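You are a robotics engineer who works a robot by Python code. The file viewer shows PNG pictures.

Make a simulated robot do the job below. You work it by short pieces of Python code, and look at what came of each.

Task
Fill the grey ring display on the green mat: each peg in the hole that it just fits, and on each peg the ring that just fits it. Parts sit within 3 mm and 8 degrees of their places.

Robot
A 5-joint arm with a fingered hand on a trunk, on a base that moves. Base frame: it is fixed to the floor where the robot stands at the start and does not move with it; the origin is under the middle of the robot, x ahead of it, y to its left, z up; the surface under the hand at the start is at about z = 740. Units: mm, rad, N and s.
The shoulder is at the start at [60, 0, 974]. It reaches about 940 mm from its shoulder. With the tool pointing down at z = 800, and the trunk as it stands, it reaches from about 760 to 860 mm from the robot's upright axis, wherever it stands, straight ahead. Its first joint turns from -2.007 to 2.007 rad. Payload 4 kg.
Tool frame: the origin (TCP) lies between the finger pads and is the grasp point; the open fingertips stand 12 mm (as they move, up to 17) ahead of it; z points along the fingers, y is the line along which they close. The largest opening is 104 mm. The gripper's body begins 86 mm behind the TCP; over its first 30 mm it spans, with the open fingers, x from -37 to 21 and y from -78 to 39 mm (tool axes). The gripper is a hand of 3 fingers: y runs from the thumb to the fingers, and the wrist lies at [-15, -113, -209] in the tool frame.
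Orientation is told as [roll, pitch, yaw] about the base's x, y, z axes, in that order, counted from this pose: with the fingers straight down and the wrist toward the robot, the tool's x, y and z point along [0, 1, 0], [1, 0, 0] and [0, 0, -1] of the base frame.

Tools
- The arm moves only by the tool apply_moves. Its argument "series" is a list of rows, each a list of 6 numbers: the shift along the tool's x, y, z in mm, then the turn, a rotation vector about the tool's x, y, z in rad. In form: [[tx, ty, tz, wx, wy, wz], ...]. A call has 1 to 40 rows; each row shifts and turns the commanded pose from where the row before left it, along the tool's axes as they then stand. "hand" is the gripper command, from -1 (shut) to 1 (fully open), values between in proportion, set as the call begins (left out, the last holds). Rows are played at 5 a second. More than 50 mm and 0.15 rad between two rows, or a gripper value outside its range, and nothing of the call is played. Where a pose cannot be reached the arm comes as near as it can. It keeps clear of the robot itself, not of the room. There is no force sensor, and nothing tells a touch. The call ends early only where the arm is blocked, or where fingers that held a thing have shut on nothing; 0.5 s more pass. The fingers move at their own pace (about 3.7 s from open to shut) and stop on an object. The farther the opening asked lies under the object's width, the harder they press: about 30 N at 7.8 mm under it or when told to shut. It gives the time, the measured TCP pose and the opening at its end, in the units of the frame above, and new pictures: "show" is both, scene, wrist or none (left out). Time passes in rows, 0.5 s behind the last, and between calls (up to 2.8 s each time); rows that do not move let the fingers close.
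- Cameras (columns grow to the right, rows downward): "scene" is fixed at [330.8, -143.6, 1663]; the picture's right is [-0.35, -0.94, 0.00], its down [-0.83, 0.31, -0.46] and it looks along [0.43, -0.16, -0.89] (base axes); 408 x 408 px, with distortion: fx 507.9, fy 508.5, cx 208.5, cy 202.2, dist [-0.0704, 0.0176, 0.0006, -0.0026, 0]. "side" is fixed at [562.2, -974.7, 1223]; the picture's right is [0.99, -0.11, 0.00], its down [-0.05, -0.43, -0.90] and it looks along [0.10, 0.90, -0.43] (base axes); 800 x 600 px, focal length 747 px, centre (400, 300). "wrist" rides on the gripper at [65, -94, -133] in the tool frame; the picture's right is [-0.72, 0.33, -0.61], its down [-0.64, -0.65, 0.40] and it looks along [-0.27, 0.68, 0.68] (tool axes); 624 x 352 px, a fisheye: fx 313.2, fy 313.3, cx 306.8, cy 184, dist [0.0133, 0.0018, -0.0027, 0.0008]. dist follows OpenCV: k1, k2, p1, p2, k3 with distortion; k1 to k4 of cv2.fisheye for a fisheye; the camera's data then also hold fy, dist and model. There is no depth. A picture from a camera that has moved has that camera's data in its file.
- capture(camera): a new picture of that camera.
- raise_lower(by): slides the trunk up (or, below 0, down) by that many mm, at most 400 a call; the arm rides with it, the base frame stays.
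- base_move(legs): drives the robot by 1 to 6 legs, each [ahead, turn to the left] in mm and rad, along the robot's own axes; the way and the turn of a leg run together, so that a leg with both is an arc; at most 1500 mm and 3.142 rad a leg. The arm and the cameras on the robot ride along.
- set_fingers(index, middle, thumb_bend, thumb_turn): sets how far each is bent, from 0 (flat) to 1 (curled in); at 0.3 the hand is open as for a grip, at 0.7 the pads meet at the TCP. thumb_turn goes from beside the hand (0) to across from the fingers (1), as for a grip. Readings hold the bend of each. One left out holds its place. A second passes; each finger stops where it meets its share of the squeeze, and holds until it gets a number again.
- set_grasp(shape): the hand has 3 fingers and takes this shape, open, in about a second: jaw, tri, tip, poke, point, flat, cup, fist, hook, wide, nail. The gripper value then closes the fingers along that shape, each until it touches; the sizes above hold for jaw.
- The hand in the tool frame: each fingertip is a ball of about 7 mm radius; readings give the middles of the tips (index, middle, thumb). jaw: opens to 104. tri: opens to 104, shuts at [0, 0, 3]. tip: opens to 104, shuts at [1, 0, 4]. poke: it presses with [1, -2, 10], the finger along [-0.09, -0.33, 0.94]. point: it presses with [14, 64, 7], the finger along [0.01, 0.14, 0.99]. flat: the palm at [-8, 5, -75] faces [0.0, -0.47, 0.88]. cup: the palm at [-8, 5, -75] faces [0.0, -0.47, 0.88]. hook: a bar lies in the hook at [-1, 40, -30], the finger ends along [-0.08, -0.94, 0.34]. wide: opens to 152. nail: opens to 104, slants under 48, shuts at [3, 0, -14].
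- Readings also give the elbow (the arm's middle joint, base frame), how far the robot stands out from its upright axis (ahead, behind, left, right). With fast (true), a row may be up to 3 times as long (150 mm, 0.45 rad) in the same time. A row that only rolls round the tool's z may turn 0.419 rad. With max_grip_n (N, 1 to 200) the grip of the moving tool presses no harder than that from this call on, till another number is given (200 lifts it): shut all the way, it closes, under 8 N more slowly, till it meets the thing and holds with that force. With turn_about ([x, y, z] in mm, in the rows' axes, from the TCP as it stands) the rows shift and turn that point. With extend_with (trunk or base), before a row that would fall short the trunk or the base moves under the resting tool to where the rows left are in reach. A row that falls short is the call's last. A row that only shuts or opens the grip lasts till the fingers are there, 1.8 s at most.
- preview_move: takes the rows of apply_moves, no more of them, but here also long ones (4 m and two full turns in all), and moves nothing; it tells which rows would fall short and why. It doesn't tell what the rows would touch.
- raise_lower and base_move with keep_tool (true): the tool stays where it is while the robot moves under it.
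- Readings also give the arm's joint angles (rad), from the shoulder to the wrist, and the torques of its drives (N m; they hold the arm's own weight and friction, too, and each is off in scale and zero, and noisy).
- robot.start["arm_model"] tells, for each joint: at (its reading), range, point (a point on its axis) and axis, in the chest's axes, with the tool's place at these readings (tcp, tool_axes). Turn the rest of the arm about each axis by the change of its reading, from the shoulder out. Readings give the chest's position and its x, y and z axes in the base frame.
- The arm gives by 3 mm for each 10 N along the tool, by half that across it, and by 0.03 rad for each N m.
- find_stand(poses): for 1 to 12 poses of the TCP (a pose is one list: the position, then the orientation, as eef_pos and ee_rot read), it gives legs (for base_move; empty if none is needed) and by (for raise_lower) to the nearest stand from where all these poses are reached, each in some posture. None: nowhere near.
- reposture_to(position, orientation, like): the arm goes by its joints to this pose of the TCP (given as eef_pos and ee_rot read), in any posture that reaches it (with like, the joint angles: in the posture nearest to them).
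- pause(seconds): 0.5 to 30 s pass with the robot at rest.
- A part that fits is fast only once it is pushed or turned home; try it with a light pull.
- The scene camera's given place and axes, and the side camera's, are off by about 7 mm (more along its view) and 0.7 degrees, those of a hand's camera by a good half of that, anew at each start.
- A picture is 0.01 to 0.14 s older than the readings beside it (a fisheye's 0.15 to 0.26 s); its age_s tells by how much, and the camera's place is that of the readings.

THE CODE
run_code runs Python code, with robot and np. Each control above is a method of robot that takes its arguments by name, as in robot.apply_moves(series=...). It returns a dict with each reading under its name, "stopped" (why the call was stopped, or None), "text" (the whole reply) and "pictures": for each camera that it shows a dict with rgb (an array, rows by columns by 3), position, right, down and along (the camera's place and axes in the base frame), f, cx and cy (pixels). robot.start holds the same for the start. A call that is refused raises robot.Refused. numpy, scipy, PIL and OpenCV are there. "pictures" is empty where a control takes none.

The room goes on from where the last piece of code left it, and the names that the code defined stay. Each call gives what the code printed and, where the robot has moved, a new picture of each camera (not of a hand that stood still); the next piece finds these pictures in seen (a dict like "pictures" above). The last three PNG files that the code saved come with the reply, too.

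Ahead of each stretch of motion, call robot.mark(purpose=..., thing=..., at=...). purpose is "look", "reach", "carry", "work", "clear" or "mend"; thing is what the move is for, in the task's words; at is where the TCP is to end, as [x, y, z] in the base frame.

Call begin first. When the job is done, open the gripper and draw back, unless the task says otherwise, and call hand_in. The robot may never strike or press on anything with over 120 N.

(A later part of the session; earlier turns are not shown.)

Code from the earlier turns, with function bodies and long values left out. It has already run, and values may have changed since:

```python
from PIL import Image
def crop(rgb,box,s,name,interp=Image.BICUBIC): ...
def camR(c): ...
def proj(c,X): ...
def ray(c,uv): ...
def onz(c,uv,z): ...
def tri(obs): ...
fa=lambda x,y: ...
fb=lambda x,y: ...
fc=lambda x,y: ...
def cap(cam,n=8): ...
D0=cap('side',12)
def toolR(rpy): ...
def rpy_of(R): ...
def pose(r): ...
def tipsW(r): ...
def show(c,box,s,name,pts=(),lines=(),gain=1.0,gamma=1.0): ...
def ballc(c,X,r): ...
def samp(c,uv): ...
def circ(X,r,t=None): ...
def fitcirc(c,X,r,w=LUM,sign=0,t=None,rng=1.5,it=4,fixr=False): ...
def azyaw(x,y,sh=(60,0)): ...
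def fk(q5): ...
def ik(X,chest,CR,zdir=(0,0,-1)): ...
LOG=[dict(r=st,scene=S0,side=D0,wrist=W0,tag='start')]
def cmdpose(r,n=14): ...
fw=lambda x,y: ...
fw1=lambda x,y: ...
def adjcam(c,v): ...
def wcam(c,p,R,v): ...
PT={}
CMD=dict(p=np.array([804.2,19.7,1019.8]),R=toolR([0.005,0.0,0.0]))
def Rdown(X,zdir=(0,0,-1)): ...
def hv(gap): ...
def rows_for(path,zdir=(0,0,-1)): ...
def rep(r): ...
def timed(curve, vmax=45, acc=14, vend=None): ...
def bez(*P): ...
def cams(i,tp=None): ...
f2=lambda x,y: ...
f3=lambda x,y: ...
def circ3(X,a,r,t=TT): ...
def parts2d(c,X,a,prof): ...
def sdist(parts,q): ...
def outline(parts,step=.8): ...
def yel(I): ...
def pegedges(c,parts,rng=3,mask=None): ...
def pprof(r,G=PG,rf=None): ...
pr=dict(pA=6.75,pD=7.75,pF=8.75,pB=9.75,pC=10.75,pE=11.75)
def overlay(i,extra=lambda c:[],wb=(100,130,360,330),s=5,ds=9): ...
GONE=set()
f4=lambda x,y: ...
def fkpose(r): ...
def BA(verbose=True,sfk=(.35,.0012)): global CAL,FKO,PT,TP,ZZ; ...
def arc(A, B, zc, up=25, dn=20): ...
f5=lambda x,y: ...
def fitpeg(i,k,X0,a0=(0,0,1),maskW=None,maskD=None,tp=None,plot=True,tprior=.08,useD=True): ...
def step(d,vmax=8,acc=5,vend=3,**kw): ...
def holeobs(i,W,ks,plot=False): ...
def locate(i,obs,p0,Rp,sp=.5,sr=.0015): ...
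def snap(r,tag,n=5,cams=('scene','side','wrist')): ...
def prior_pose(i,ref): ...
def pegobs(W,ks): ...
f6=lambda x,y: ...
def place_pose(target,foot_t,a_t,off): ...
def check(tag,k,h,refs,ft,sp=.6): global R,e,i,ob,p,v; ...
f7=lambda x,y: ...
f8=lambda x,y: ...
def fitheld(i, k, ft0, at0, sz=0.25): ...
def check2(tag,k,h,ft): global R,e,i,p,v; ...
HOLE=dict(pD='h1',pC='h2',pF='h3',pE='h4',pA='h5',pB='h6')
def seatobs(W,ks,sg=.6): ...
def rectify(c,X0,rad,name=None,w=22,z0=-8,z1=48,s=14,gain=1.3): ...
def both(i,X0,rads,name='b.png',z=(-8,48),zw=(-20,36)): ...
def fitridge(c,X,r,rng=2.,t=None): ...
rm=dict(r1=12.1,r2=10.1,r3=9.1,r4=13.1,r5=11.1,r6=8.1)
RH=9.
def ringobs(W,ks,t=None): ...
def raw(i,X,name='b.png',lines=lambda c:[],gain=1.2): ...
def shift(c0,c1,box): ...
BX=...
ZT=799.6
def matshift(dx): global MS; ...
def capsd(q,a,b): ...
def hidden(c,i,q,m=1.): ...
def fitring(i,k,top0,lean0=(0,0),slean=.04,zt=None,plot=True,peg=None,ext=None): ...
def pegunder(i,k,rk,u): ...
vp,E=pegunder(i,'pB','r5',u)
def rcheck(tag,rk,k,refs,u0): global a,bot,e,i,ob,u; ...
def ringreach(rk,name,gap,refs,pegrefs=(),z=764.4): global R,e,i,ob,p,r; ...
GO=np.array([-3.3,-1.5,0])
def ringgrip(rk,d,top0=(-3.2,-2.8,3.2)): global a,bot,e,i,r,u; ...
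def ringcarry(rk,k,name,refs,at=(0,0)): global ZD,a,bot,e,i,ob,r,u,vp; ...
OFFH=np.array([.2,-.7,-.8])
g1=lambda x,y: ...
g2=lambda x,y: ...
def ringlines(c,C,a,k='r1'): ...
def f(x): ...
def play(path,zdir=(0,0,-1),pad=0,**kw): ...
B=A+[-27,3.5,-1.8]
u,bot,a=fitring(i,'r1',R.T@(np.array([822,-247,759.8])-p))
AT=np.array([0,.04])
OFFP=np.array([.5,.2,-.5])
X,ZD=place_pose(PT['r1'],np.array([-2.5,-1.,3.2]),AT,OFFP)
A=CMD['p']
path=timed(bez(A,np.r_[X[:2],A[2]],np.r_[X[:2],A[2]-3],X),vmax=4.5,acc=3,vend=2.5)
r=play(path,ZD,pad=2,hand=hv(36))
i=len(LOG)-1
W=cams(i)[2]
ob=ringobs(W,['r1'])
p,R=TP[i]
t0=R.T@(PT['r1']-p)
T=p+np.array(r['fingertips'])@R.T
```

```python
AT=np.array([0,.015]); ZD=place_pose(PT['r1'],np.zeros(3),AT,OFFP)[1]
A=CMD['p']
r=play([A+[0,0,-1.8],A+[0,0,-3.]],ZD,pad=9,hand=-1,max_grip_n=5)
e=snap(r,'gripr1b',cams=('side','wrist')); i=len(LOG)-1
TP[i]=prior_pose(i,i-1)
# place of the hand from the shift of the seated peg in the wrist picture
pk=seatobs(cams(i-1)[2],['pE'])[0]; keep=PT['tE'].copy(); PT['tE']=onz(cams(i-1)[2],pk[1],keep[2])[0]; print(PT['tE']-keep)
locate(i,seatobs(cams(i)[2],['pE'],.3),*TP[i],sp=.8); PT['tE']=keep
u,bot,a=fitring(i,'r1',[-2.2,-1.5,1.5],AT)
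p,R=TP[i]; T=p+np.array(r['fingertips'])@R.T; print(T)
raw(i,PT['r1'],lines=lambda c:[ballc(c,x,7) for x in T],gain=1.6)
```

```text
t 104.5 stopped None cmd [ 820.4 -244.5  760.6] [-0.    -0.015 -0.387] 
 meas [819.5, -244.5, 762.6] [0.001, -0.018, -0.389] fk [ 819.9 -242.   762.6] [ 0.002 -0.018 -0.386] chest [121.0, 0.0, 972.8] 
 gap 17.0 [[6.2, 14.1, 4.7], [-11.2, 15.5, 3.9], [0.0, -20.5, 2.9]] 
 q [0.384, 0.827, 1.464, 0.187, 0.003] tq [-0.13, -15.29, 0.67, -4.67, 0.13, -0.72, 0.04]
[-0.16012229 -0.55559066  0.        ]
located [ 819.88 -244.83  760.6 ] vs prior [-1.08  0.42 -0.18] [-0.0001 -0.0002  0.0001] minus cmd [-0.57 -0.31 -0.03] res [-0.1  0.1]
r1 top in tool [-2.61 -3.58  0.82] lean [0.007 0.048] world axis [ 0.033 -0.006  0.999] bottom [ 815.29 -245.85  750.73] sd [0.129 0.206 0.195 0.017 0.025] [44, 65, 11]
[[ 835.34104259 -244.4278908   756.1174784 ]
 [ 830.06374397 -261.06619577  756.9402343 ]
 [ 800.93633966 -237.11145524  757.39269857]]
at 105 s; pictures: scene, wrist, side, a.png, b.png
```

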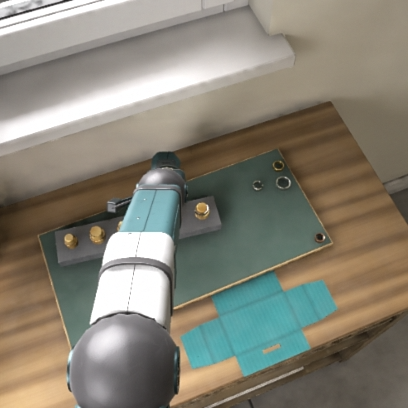

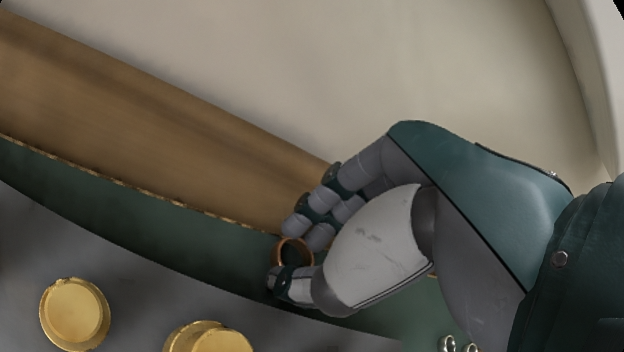

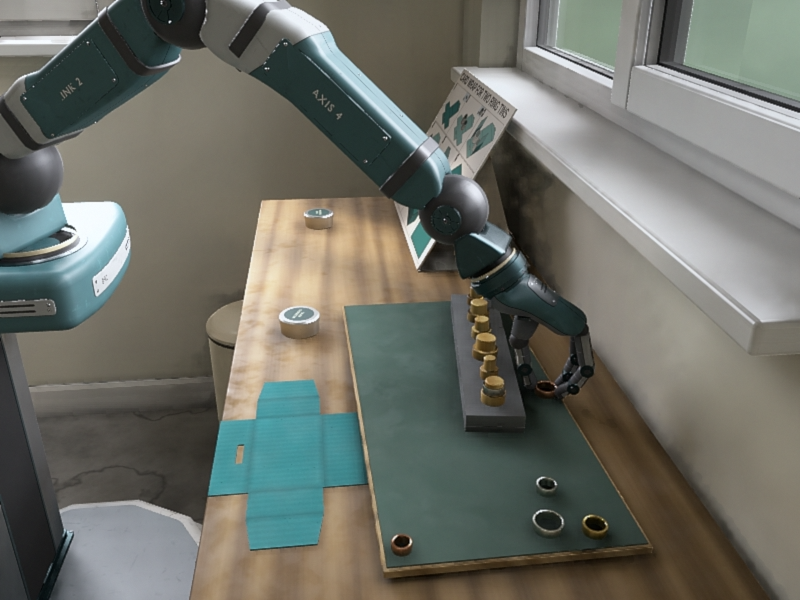

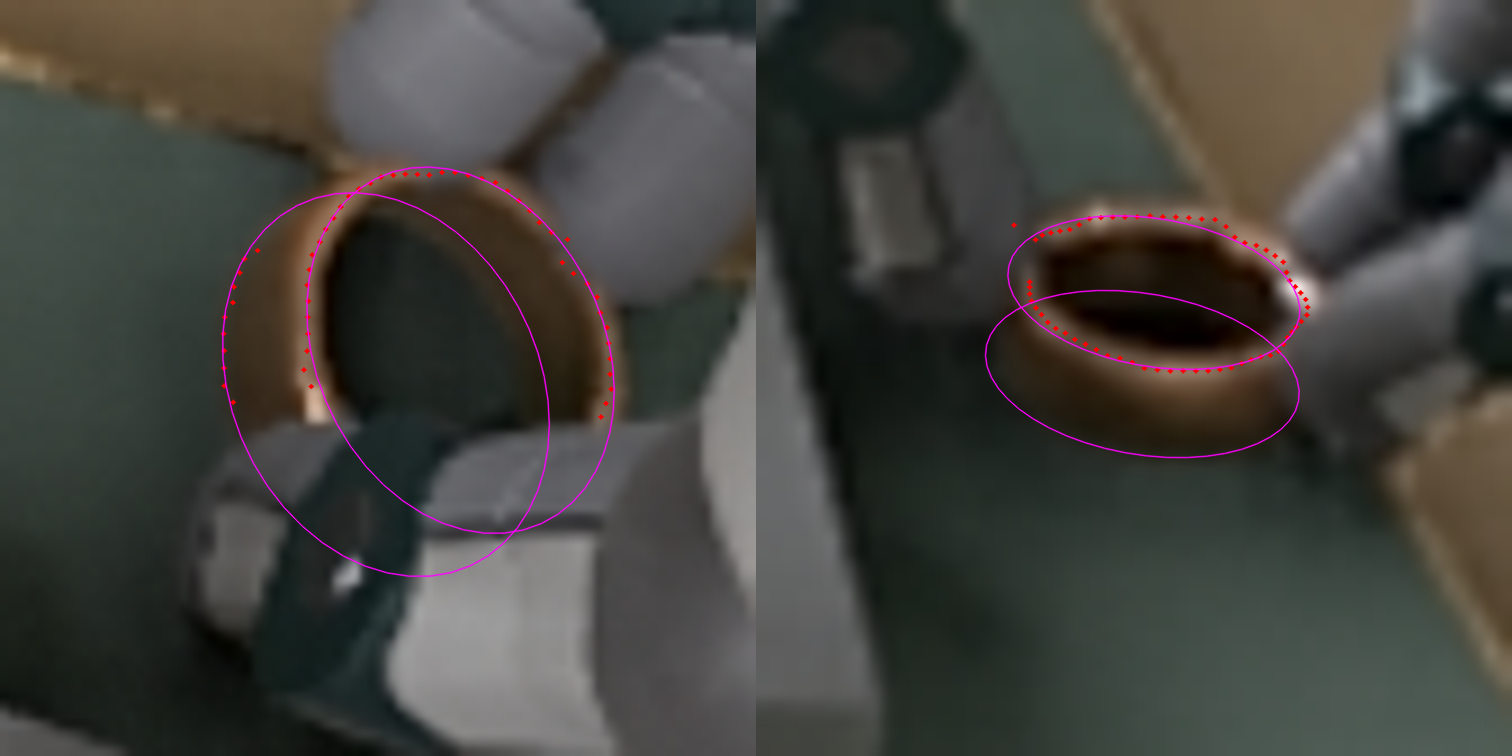

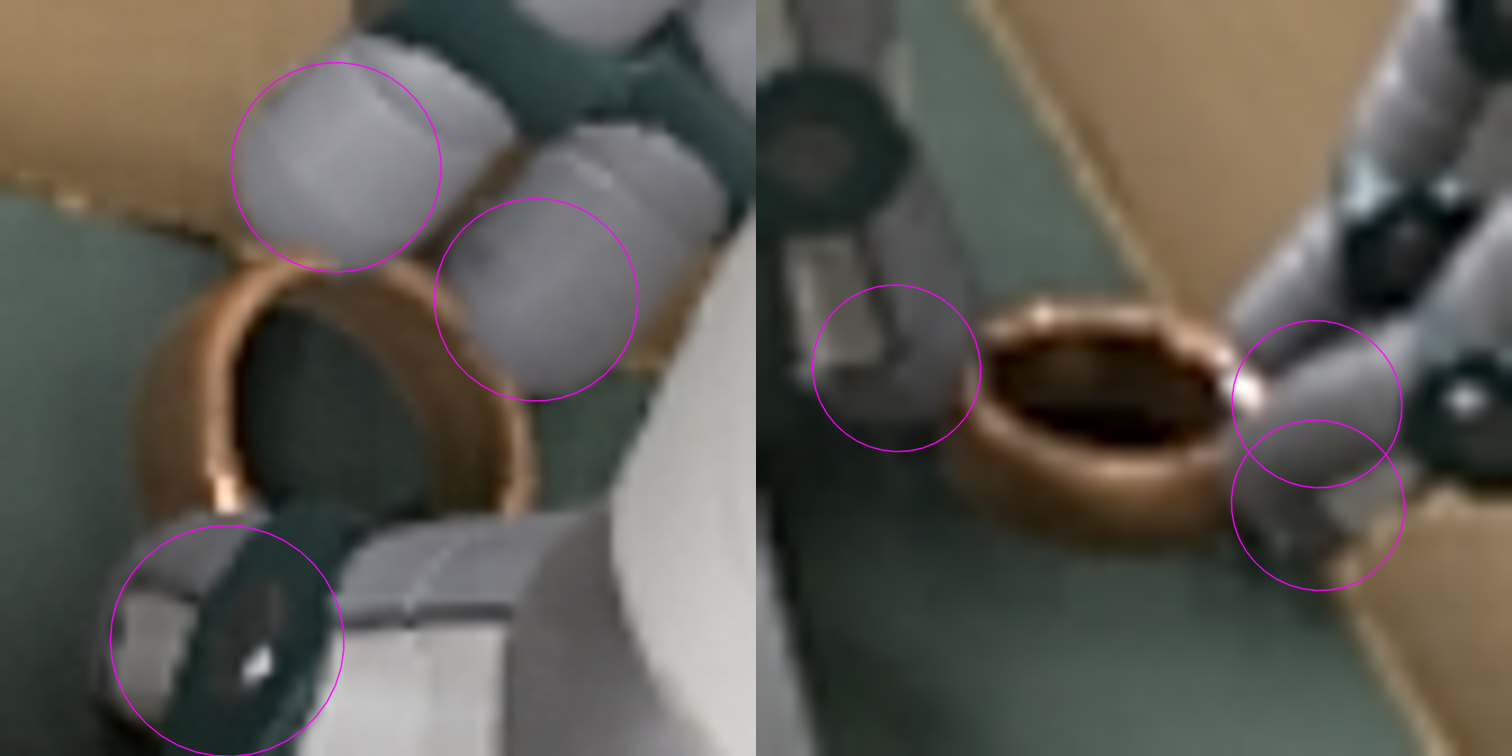

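```python
robot.mark(purpose='carry',thing='ring for the 21 mm peg',at=[768.,-87.,799.])
A=CMD['p']; ig=i
r=play([A+[0,0,2.5],A+[0,0,5.5],A+[0,0,9]],ZD,pad=4)
e=snap(r,'liftr1',cams=('side','wrist')); i=len(LOG)-1
TP[i]=(CMD['p']+[.3,-.5,.3],CMD['R'])
u,bot,a=fitring(i,'r1',u[:3]+[-.5,.8,1.3],AT)
def inhand(js,name='b.png'):
    Image.fromarray(np.concatenate([show(LOG[j]['wrist'],(260,210,330,290),9,None,gamma=.8,gain=1.4) for j in js],1)).save(name)
tags={e['tag']:j for j,e in enumerate(LOG)}
inhand([tags['gripr1'],ig,i])
```

```text
t 106.0 stopped None cmd [ 820.4 -244.5  769.6] [-0.    -0.015 -0.387] 
 meas [819.2, -244.8, 770.6] [0.002, -0.019, -0.389] fk [ 820.3 -242.2  770.8] [ 0.002 -0.02  -0.386] chest [121.2, 0.0, 972.8] 
 gap 16.7 [[6.2, 14.1, 4.7], [-11.2, 15.5, 3.9], [0.0, -20.5, 2.9]] 
 q [0.384, 0.813, 1.464, 0.199, 0.003] tq [0.2, -16.17, 0.95, -5.43, 0.09, -1.18, 0.08]
r1 top in tool [-3.1  -3.45  2.26] lean [0.012 0.001] world axis [-0.008  0.017  1.   ] bottom [ 816.49 -246.75  758.62] sd [0.151 0.222 0.2   0.017 0.021] [40, 67, 10]
at 106 s; pictures: scene, wrist, side, a.png, b.png
```

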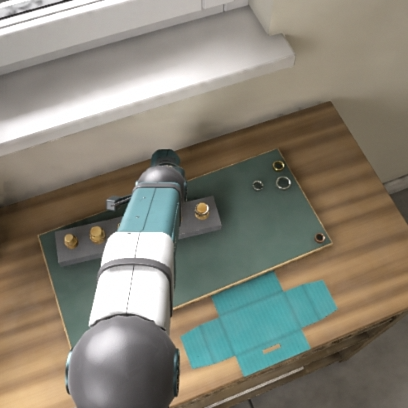

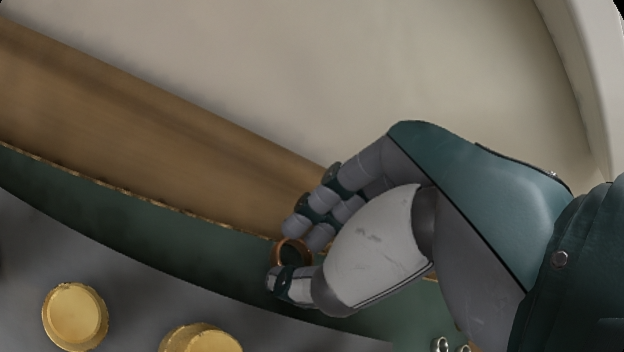

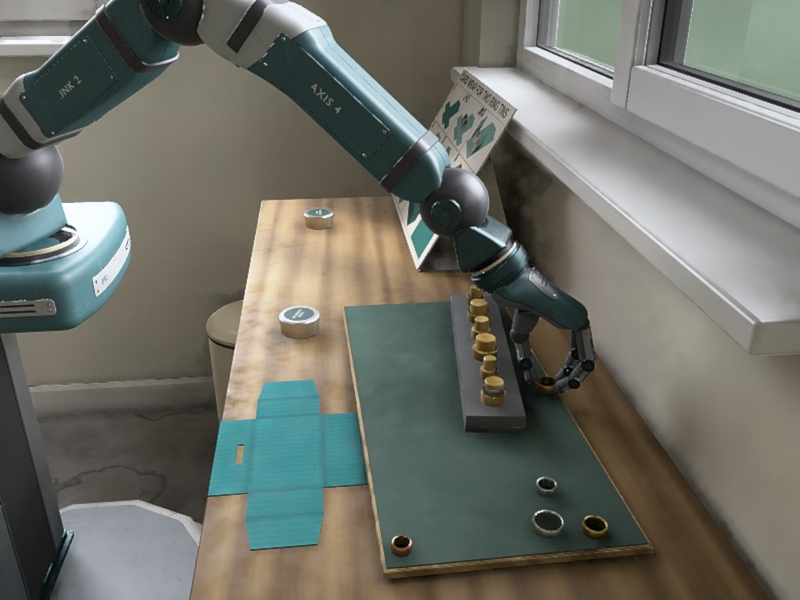

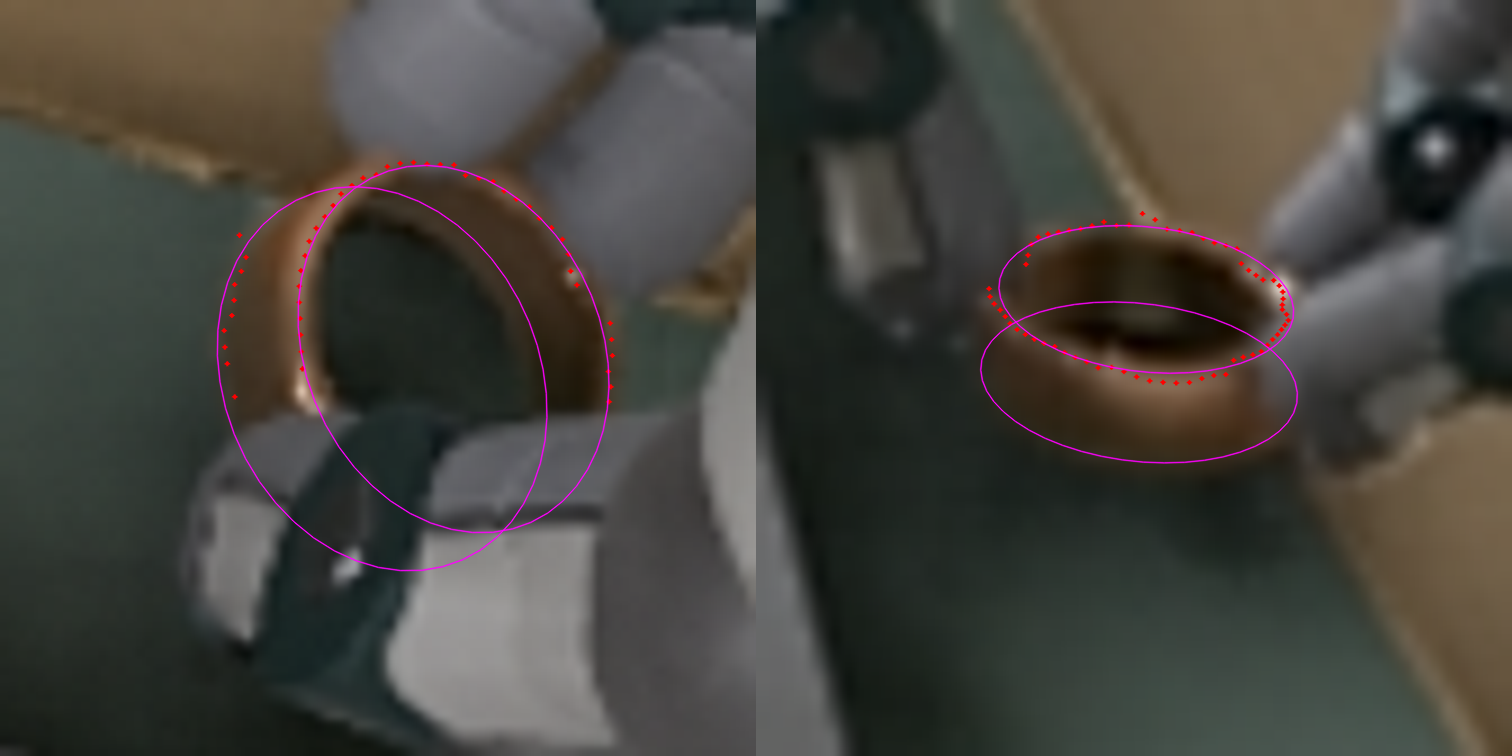

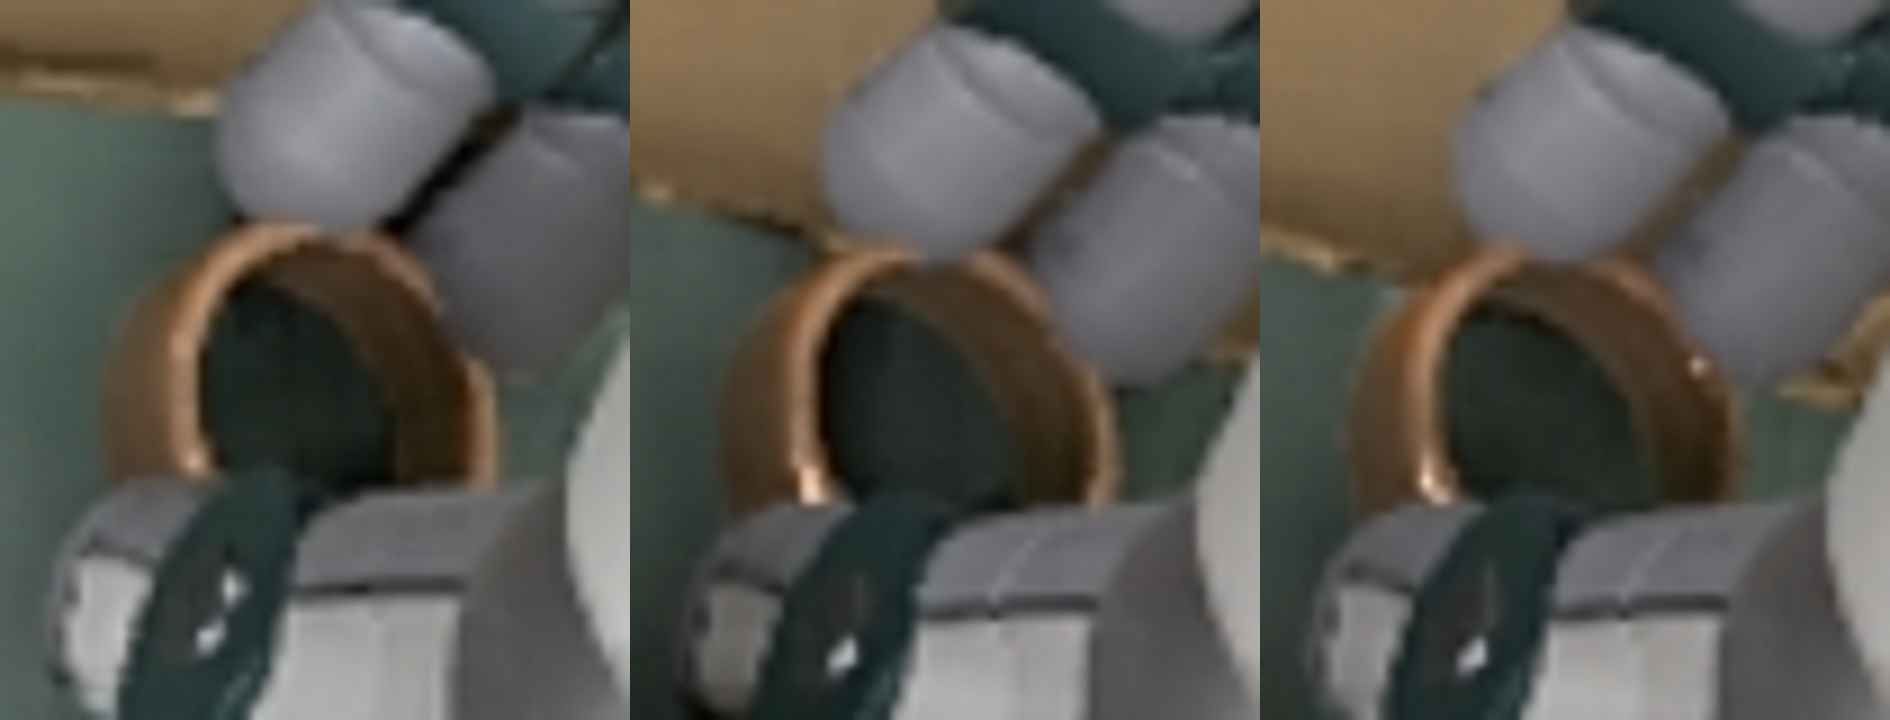

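```python
def ringcarry(rk,k,name,refs,at=(0,0)):
    global r,e,i,ob,u,bot,a,vp,ZD
    X,ZD=place_pose(np.r_[PT[HOLE[k]][:2],ZT+5.],u[:3]+[0,0,RH],at,OFFH)
    robot.mark(purpose='carry',thing=name,at=[float(X[0]),float(X[1]),799])
    path=timed(arc(CMD['p'],X,828,up=24,dn=8),vmax=30,acc=6,vend=5); print(len(path))
    r=play(path,ZD,pad=3); GONE.add(rk)
    e=snap(r,'over'+k,cams=('side','wrist')); i=len(LOG)-1
    sh={k_:tuple(shift(D0,e['side'],b).round(2).tolist()) for k_,b in BX.items() if k_ in('m3','m4')}; print(sh); matshift((sh['m3'][0]+sh['m4'][0])/2)
    tp=(CMD['p']+OFFH,CMD['R']); TP[i]=tp
    ob=seatobs(cams(i)[2],refs); locate(i,ob,*tp,sp=.8,sr=.002)
    u,bot,a=fitring(i,rk,u[:3],at,plot=False)
    vp,E=pegunder(i,k,rk,u)
    u,bot,a=fitring(i,rk,u[:3],at,peg=vp,ext=E[::2]); print('peg-ring',(np.r_[vp[:2],ZT]-bot).round(2))
    both(i,np.r_[vp[:2],ZT],[pr[k],rm[rk]+1],z=(-30,26),zw=(-30,26))
ringcarry('r1','pC','ring for the 21 mm peg',['pD','pE'],at=(0,.01))
```

```text
13
t 109.3 stopped None cmd [770.4 -88.3 816.7] [-0.    -0.01  -0.174] 
 meas [771.8, -88.2, 817.2] [0.0, -0.011, -0.172] fk [770.8 -86.7 817.6] [-0.    -0.012 -0.171] chest [121.2, 0.0, 972.8] 
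 gap 16.7 [[6.2, 14.1, 4.7], [-11.2, 15.5, 3.9], [0.0, -20.5, 2.9]] 
 q [0.171, 0.524, 1.827, 0.133, 0.0] tq [-0.22, -13.91, 0.67, -5.22, 0.04, -1.11, 0.11]
{'m3': (0.46, 0.17), 'm4': (0.32, 0.09)}
located [770.66 -88.34 816.21] vs prior [0.02 0.66 0.31] [-0.0004  0.0001  0.0002] minus cmd [ 0.22 -0.04 -0.49] res [-0.6 -0.2  0.6 -0. ]
r1 top in tool [-3.17 -2.94  2.94] lean [0.014 0.018] world axis [0.01  0.013 1.   ] bottom [767.16 -91.07 804.24] sd [0.179 0.298 0.277 0.021 0.022] [40, 54, 11]
pC at [766.87 -91.05 760.5 ] minus hole [0.1  0.42] 97
r1 top in tool [-3.17 -2.95  2.94] lean [0.014 0.018] world axis [0.01  0.013 1.   ] bottom [767.15 -91.07 804.24] sd [0.178 0.296 0.277 0.021 0.022] [40, 54, 11]
peg-ring [-0.28  0.02 -4.64]
at 109 s; pictures: scene, wrist, side, a.png, b.png
```

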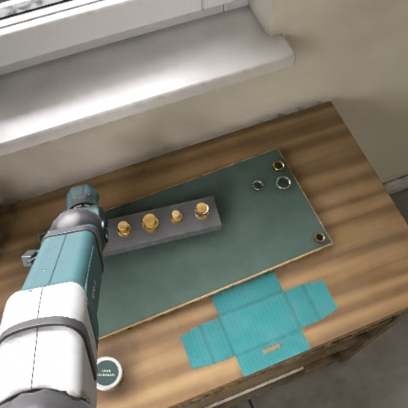

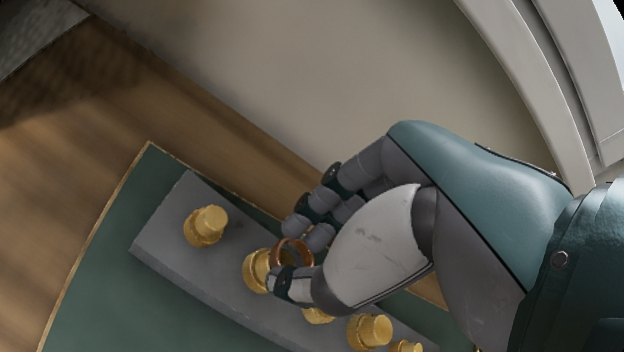

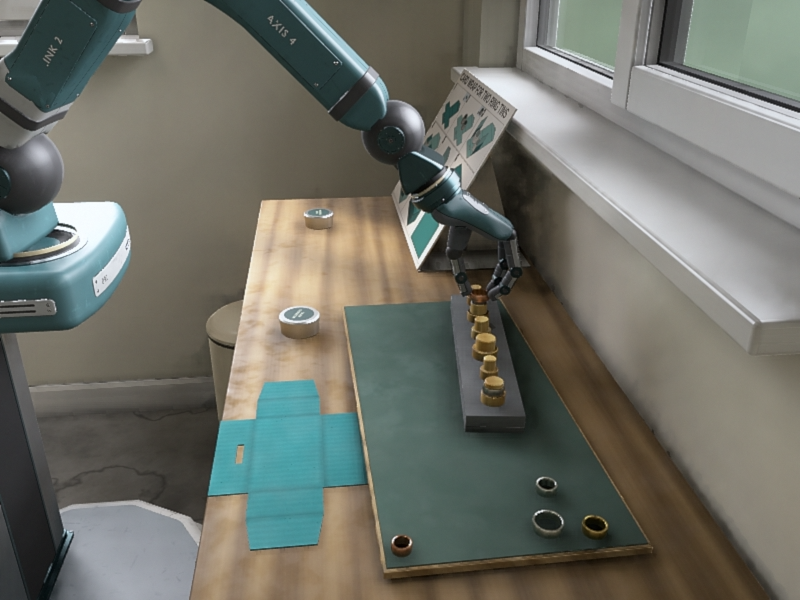

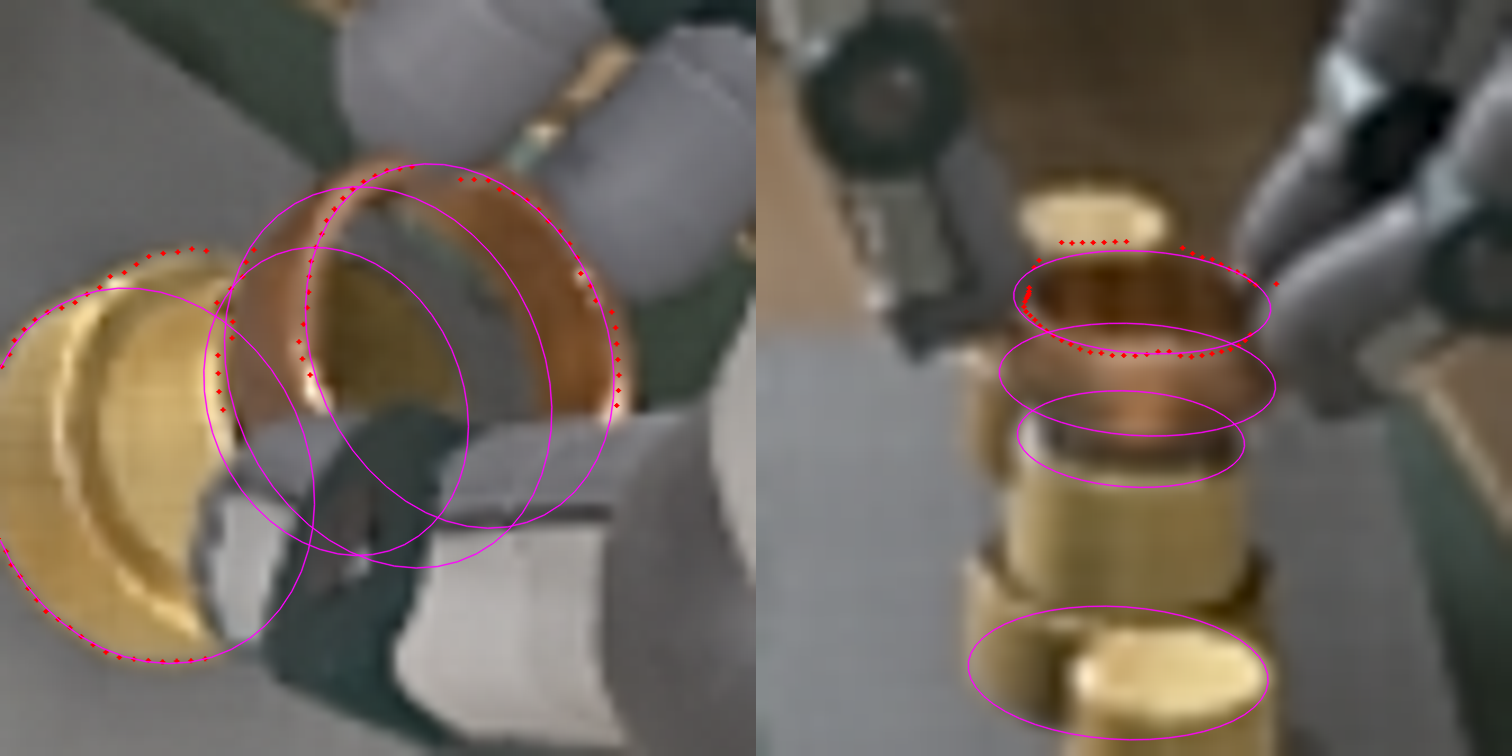

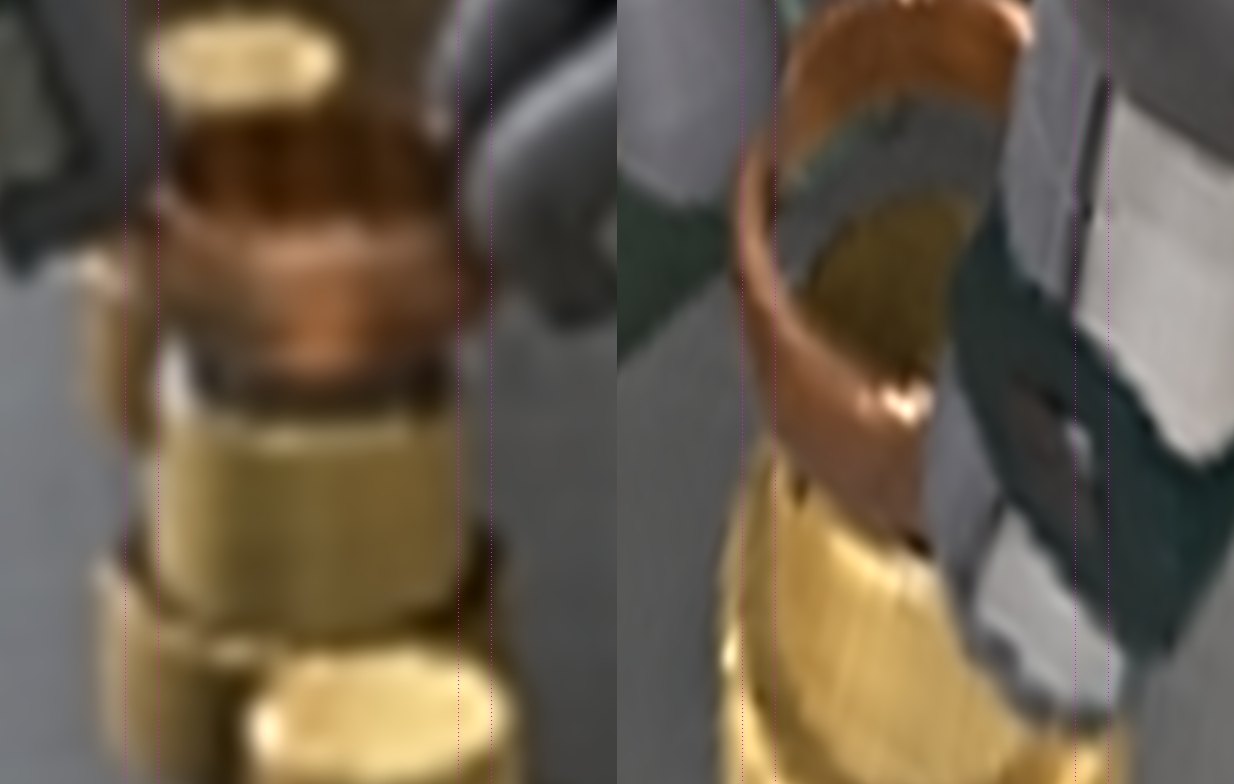

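```python
uh=u.copy(); ih=i
r=step([-.2,0,-7.5],vmax=3,acc=2.5,vend=2.5,zdir=ZD,pad=2)
rcheck('onC','r1','pC',['pD','pE'],uh)
```

```text
t 110.6 stopped None cmd [770.2 -88.3 809.2] [-0.    -0.01  -0.174] 
 meas [769.1, -88.2, 811.3] [0.0, -0.011, -0.172] fk [769.7 -86.5 810. ] [-0.    -0.01  -0.171] chest [121.2, 0.0, 972.8] 
 gap 16.7 [[6.2, 14.1, 4.7], [-11.2, 15.5, 3.9], [0.0, -20.5, 2.9]] 
 q [0.171, 0.536, 1.833, 0.117, 0.0] tq [-0.24, -13.31, 0.99, -5.34, 0.05, -0.95, 0.07]
located [770.32 -88.1  809.05] vs prior [-0.14  0.23  0.34] [-0.0004  0.0001  0.0001] minus cmd [ 0.08  0.19 -0.15] res [-0.7 -0.2  1.   0.1]
r1 top in tool [-3.03 -3.16  2.48] lean [0.028 0.018] world axis [0.013 0.028 1.   ] bottom [766.6  -90.79 797.54] sd [0.136 0.237 0.215 0.017 0.022] [41, 64, 11]
peg-ring [ 0.27 -0.25  2.06]
at 111 s; pictures: scene, wrist, side, a.png, b.png
```

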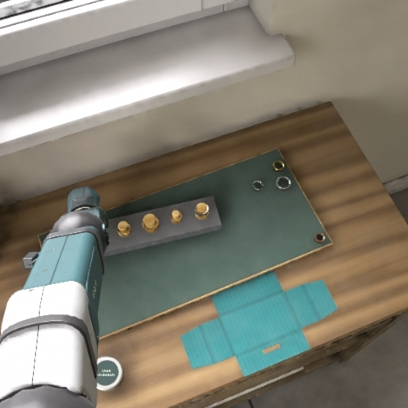

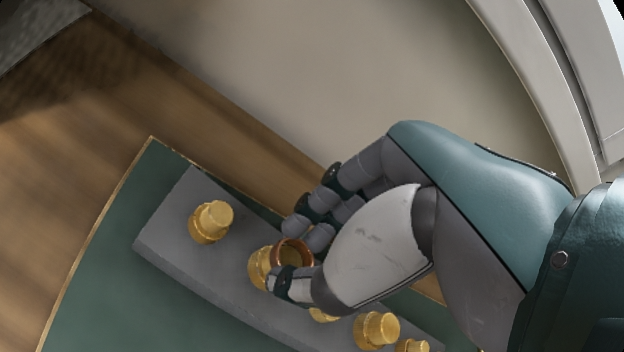

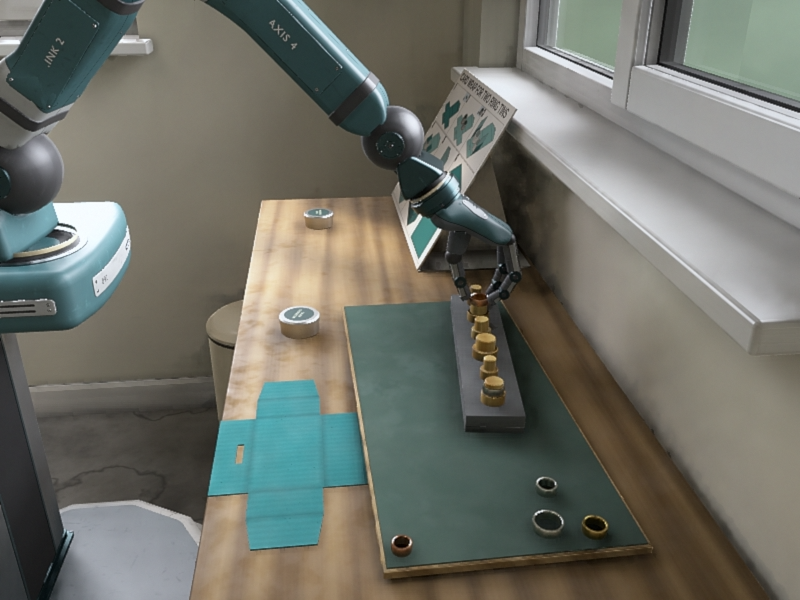

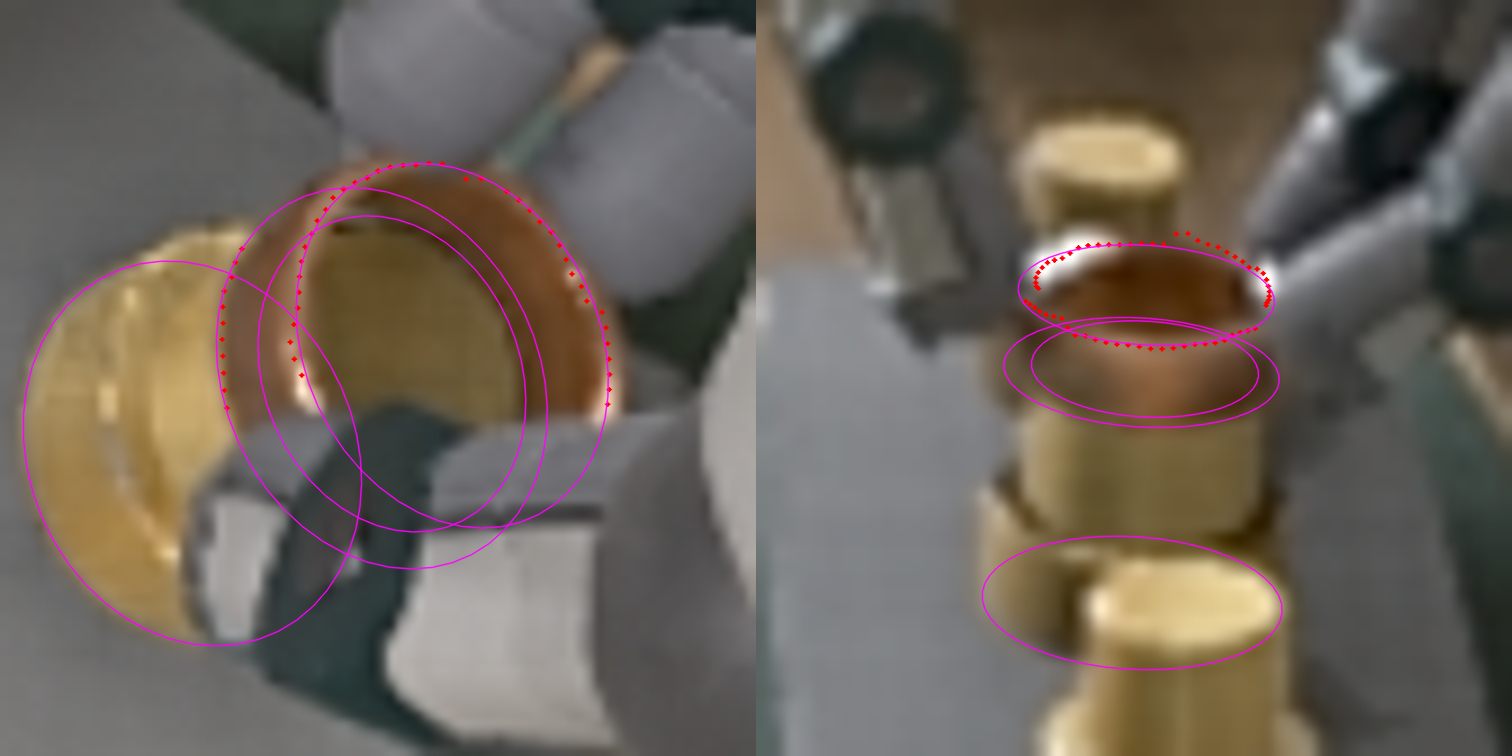

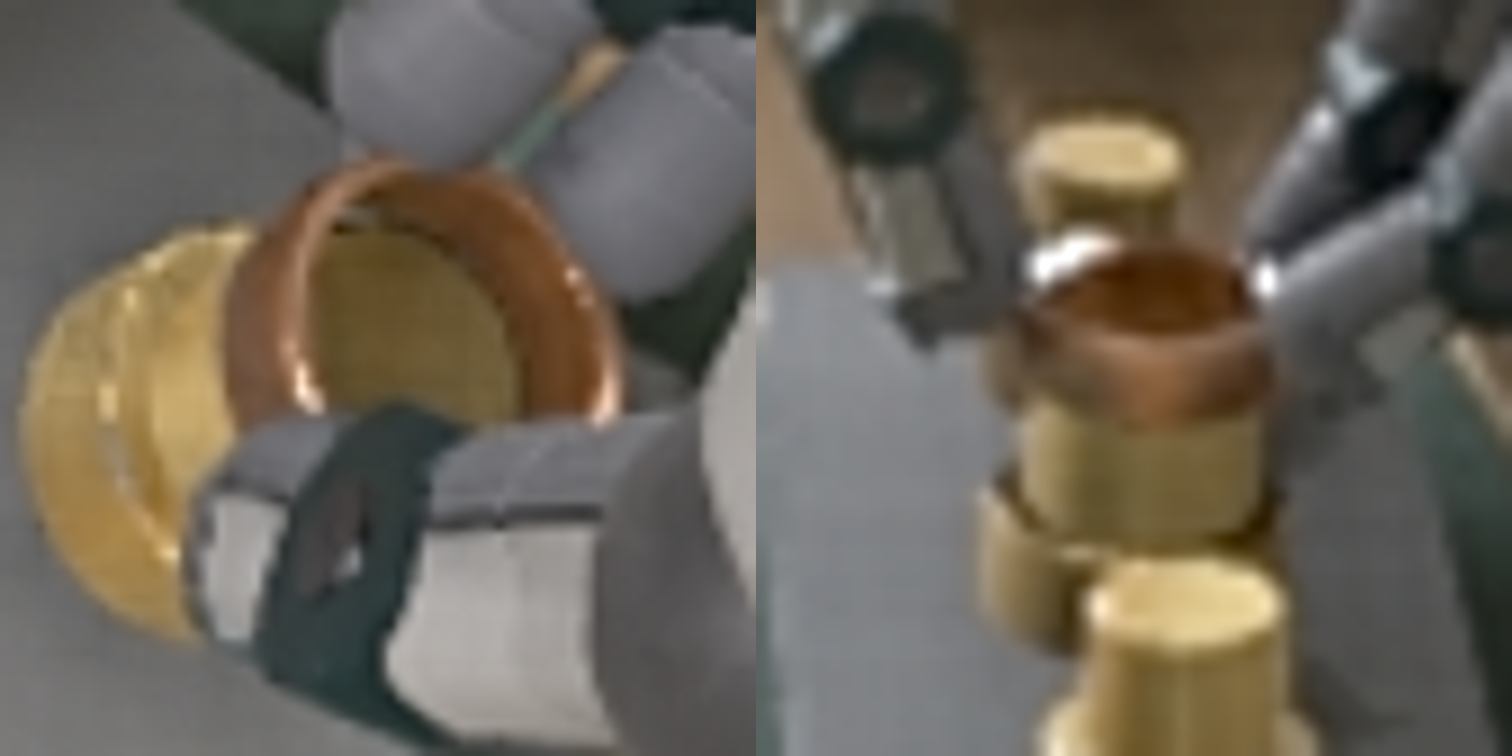

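```python
import inspect
step([0.1,-0.2,-10.3],vmax=3,acc=2.5,vend=2.5,zdir=ZD,pad=1)
e=snap(r,'r1down',cams=('side','wrist')); i=len(LOG)-1
TP[i]=prior_pose(i,i-1); raw(i,np.r_[PT['h2'][:2],793])
```

```text
t 111.9 stopped None cmd [770.3 -88.5 798.9] [-0.    -0.01  -0.174] 
 meas [770.2, -88.3, 799.5] [0.0, -0.011, -0.172] fk [770.5 -86.6 799.8] [-0.    -0.011 -0.171] chest [121.3, 0.0, 972.8] 
 gap 16.7 [[6.2, 14.1, 4.7], [-11.2, 15.5, 3.9], [0.9, -20.1, 2.4]] 
 q [0.171, 0.557, 1.834, 0.094, 0.0] tq [0.2, -13.79, 0.9, -4.74, 0.14, -1.19, 0.12]
at 112 s; pictures: scene, wrist, side, b.png
```

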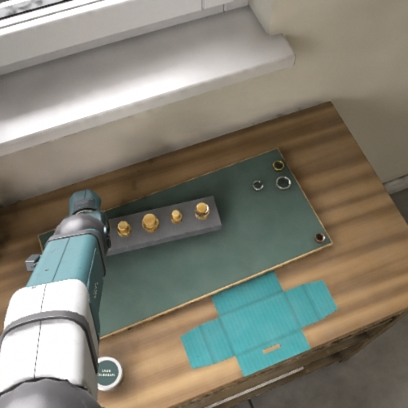

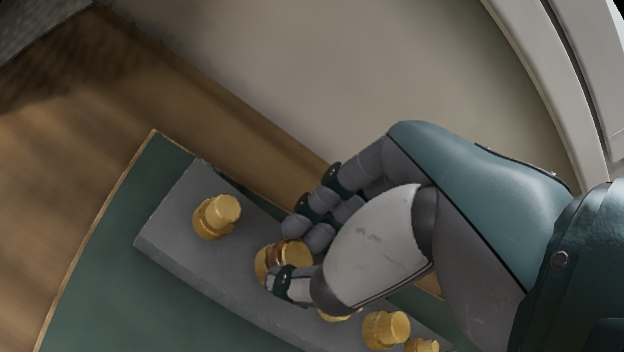

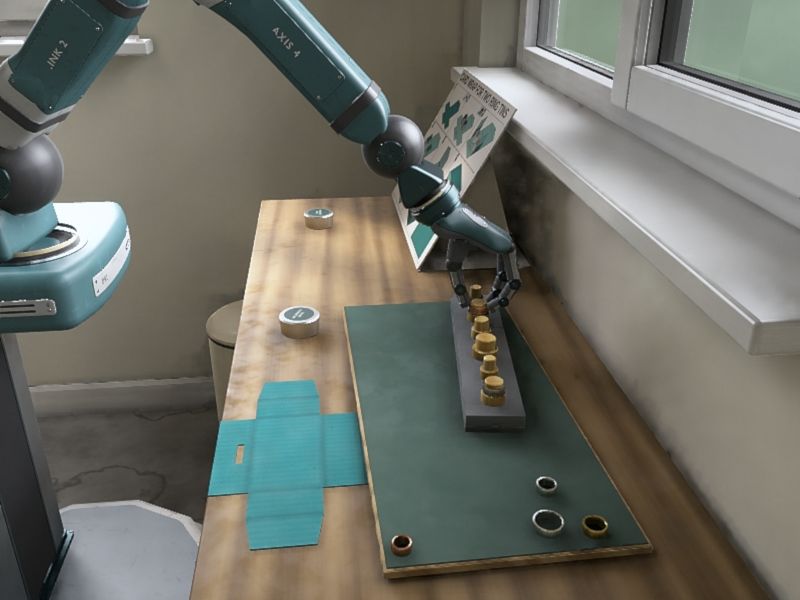

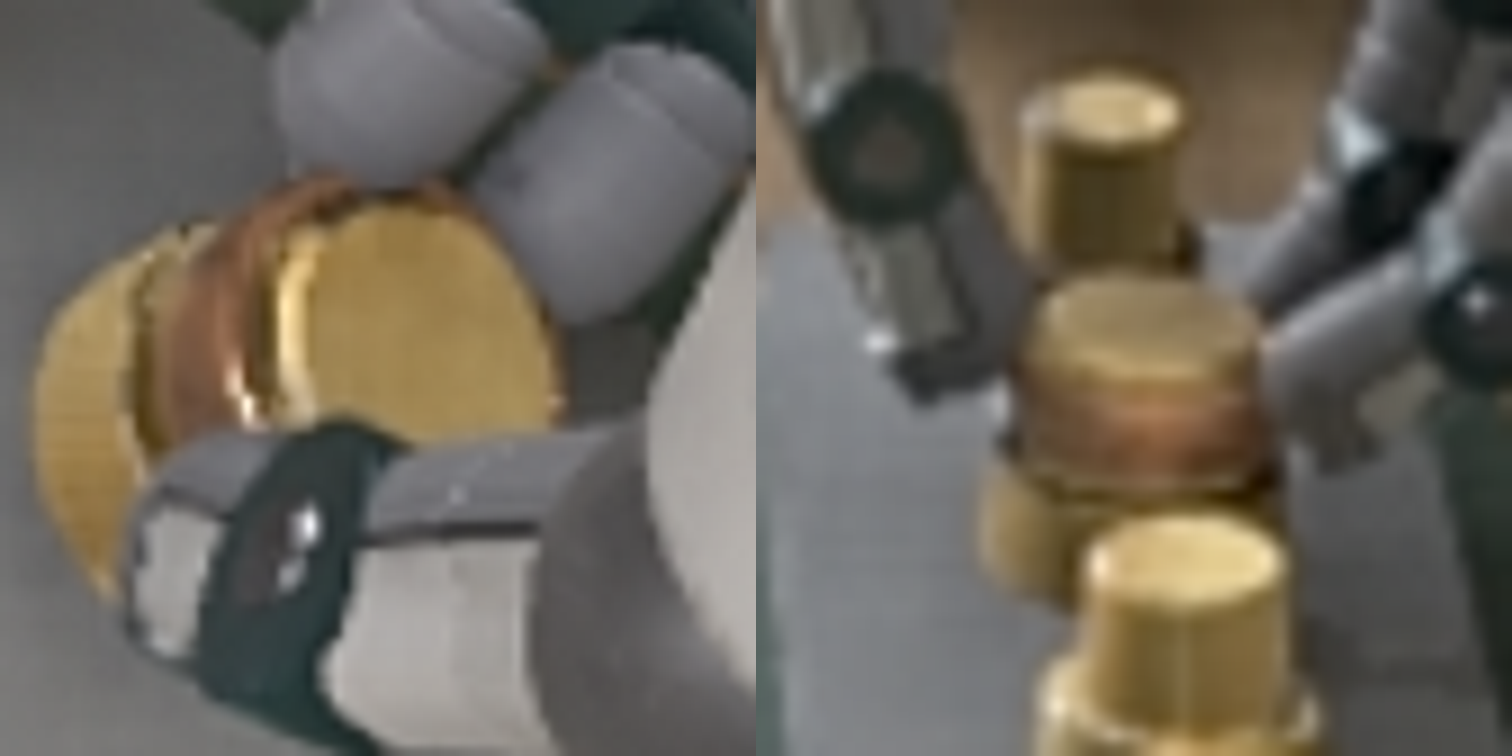

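```python
robot.mark(purpose='clear',thing='big copper ring on its peg',at=[float(a) for a in CMD['p']])
r=robot.apply_moves(series=[[0.]*6],hand=hv(34)); rep(r)
e=snap(r,'r1rel',cams=('side','wrist')); i=len(LOG)-1
TP[i]=prior_pose(i,i-1); raw(i,np.r_[PT['h2'][:2],793])
print(OFFP,GO,GONE)
print([ (j,l.get('tag')) for j,l in enumerate(LOG)][-25:])
```

```text
t 113.1 stopped None cmd [770.3 -88.5 798.9] [-0.    -0.01  -0.174] 
 meas [770.2, -88.3, 799.8] [0.0, -0.011, -0.172] fk [770.5 -86.6 799.8] [-0.    -0.011 -0.171] chest [121.2, 0.0, 972.8] 
 gap 33.2 [[6.2, 23.9, 4.4], [-10.8, 24.4, 4.4], [0.7, -26.0, 2.9]] 
 q [0.171, 0.557, 1.834, 0.094, 0.0] tq [-0.36, -13.42, 1.03, -4.89, 0.04, -1.07, 0.07]
[ 0.5  0.2 -0.5] [-3.3 -1.5  0. ] {'pE', 'pC', 'pD', 'r5', 'pF', 'pA', 'pB', 'r1'}
[(32, 'atB'), (33, 'gripB'), (34, 'overh6'), (35, 'enterh6'), (36, 'relh6'), (37, 'atr5'), (38, 'gripr5'), (39, 'overB'), (40, 'onB'), (41, 'onB2'), (42, 'relB'), (43, 'atr1'), (44, 'gripr1'), (45, 'overpC'), (46, 'dropped'), (47, 'hook'), (48, 'dragged'), (49, 'unhook'), (50, 'atr1b'), (51, 'gripr1b'), (52, 'liftr1'), (53, 'overpC'), (54, 'onC'), (55, 'r1down'), (56, 'r1rel')]
at 113 s; pictures: scene, wrist, side, b.png
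```

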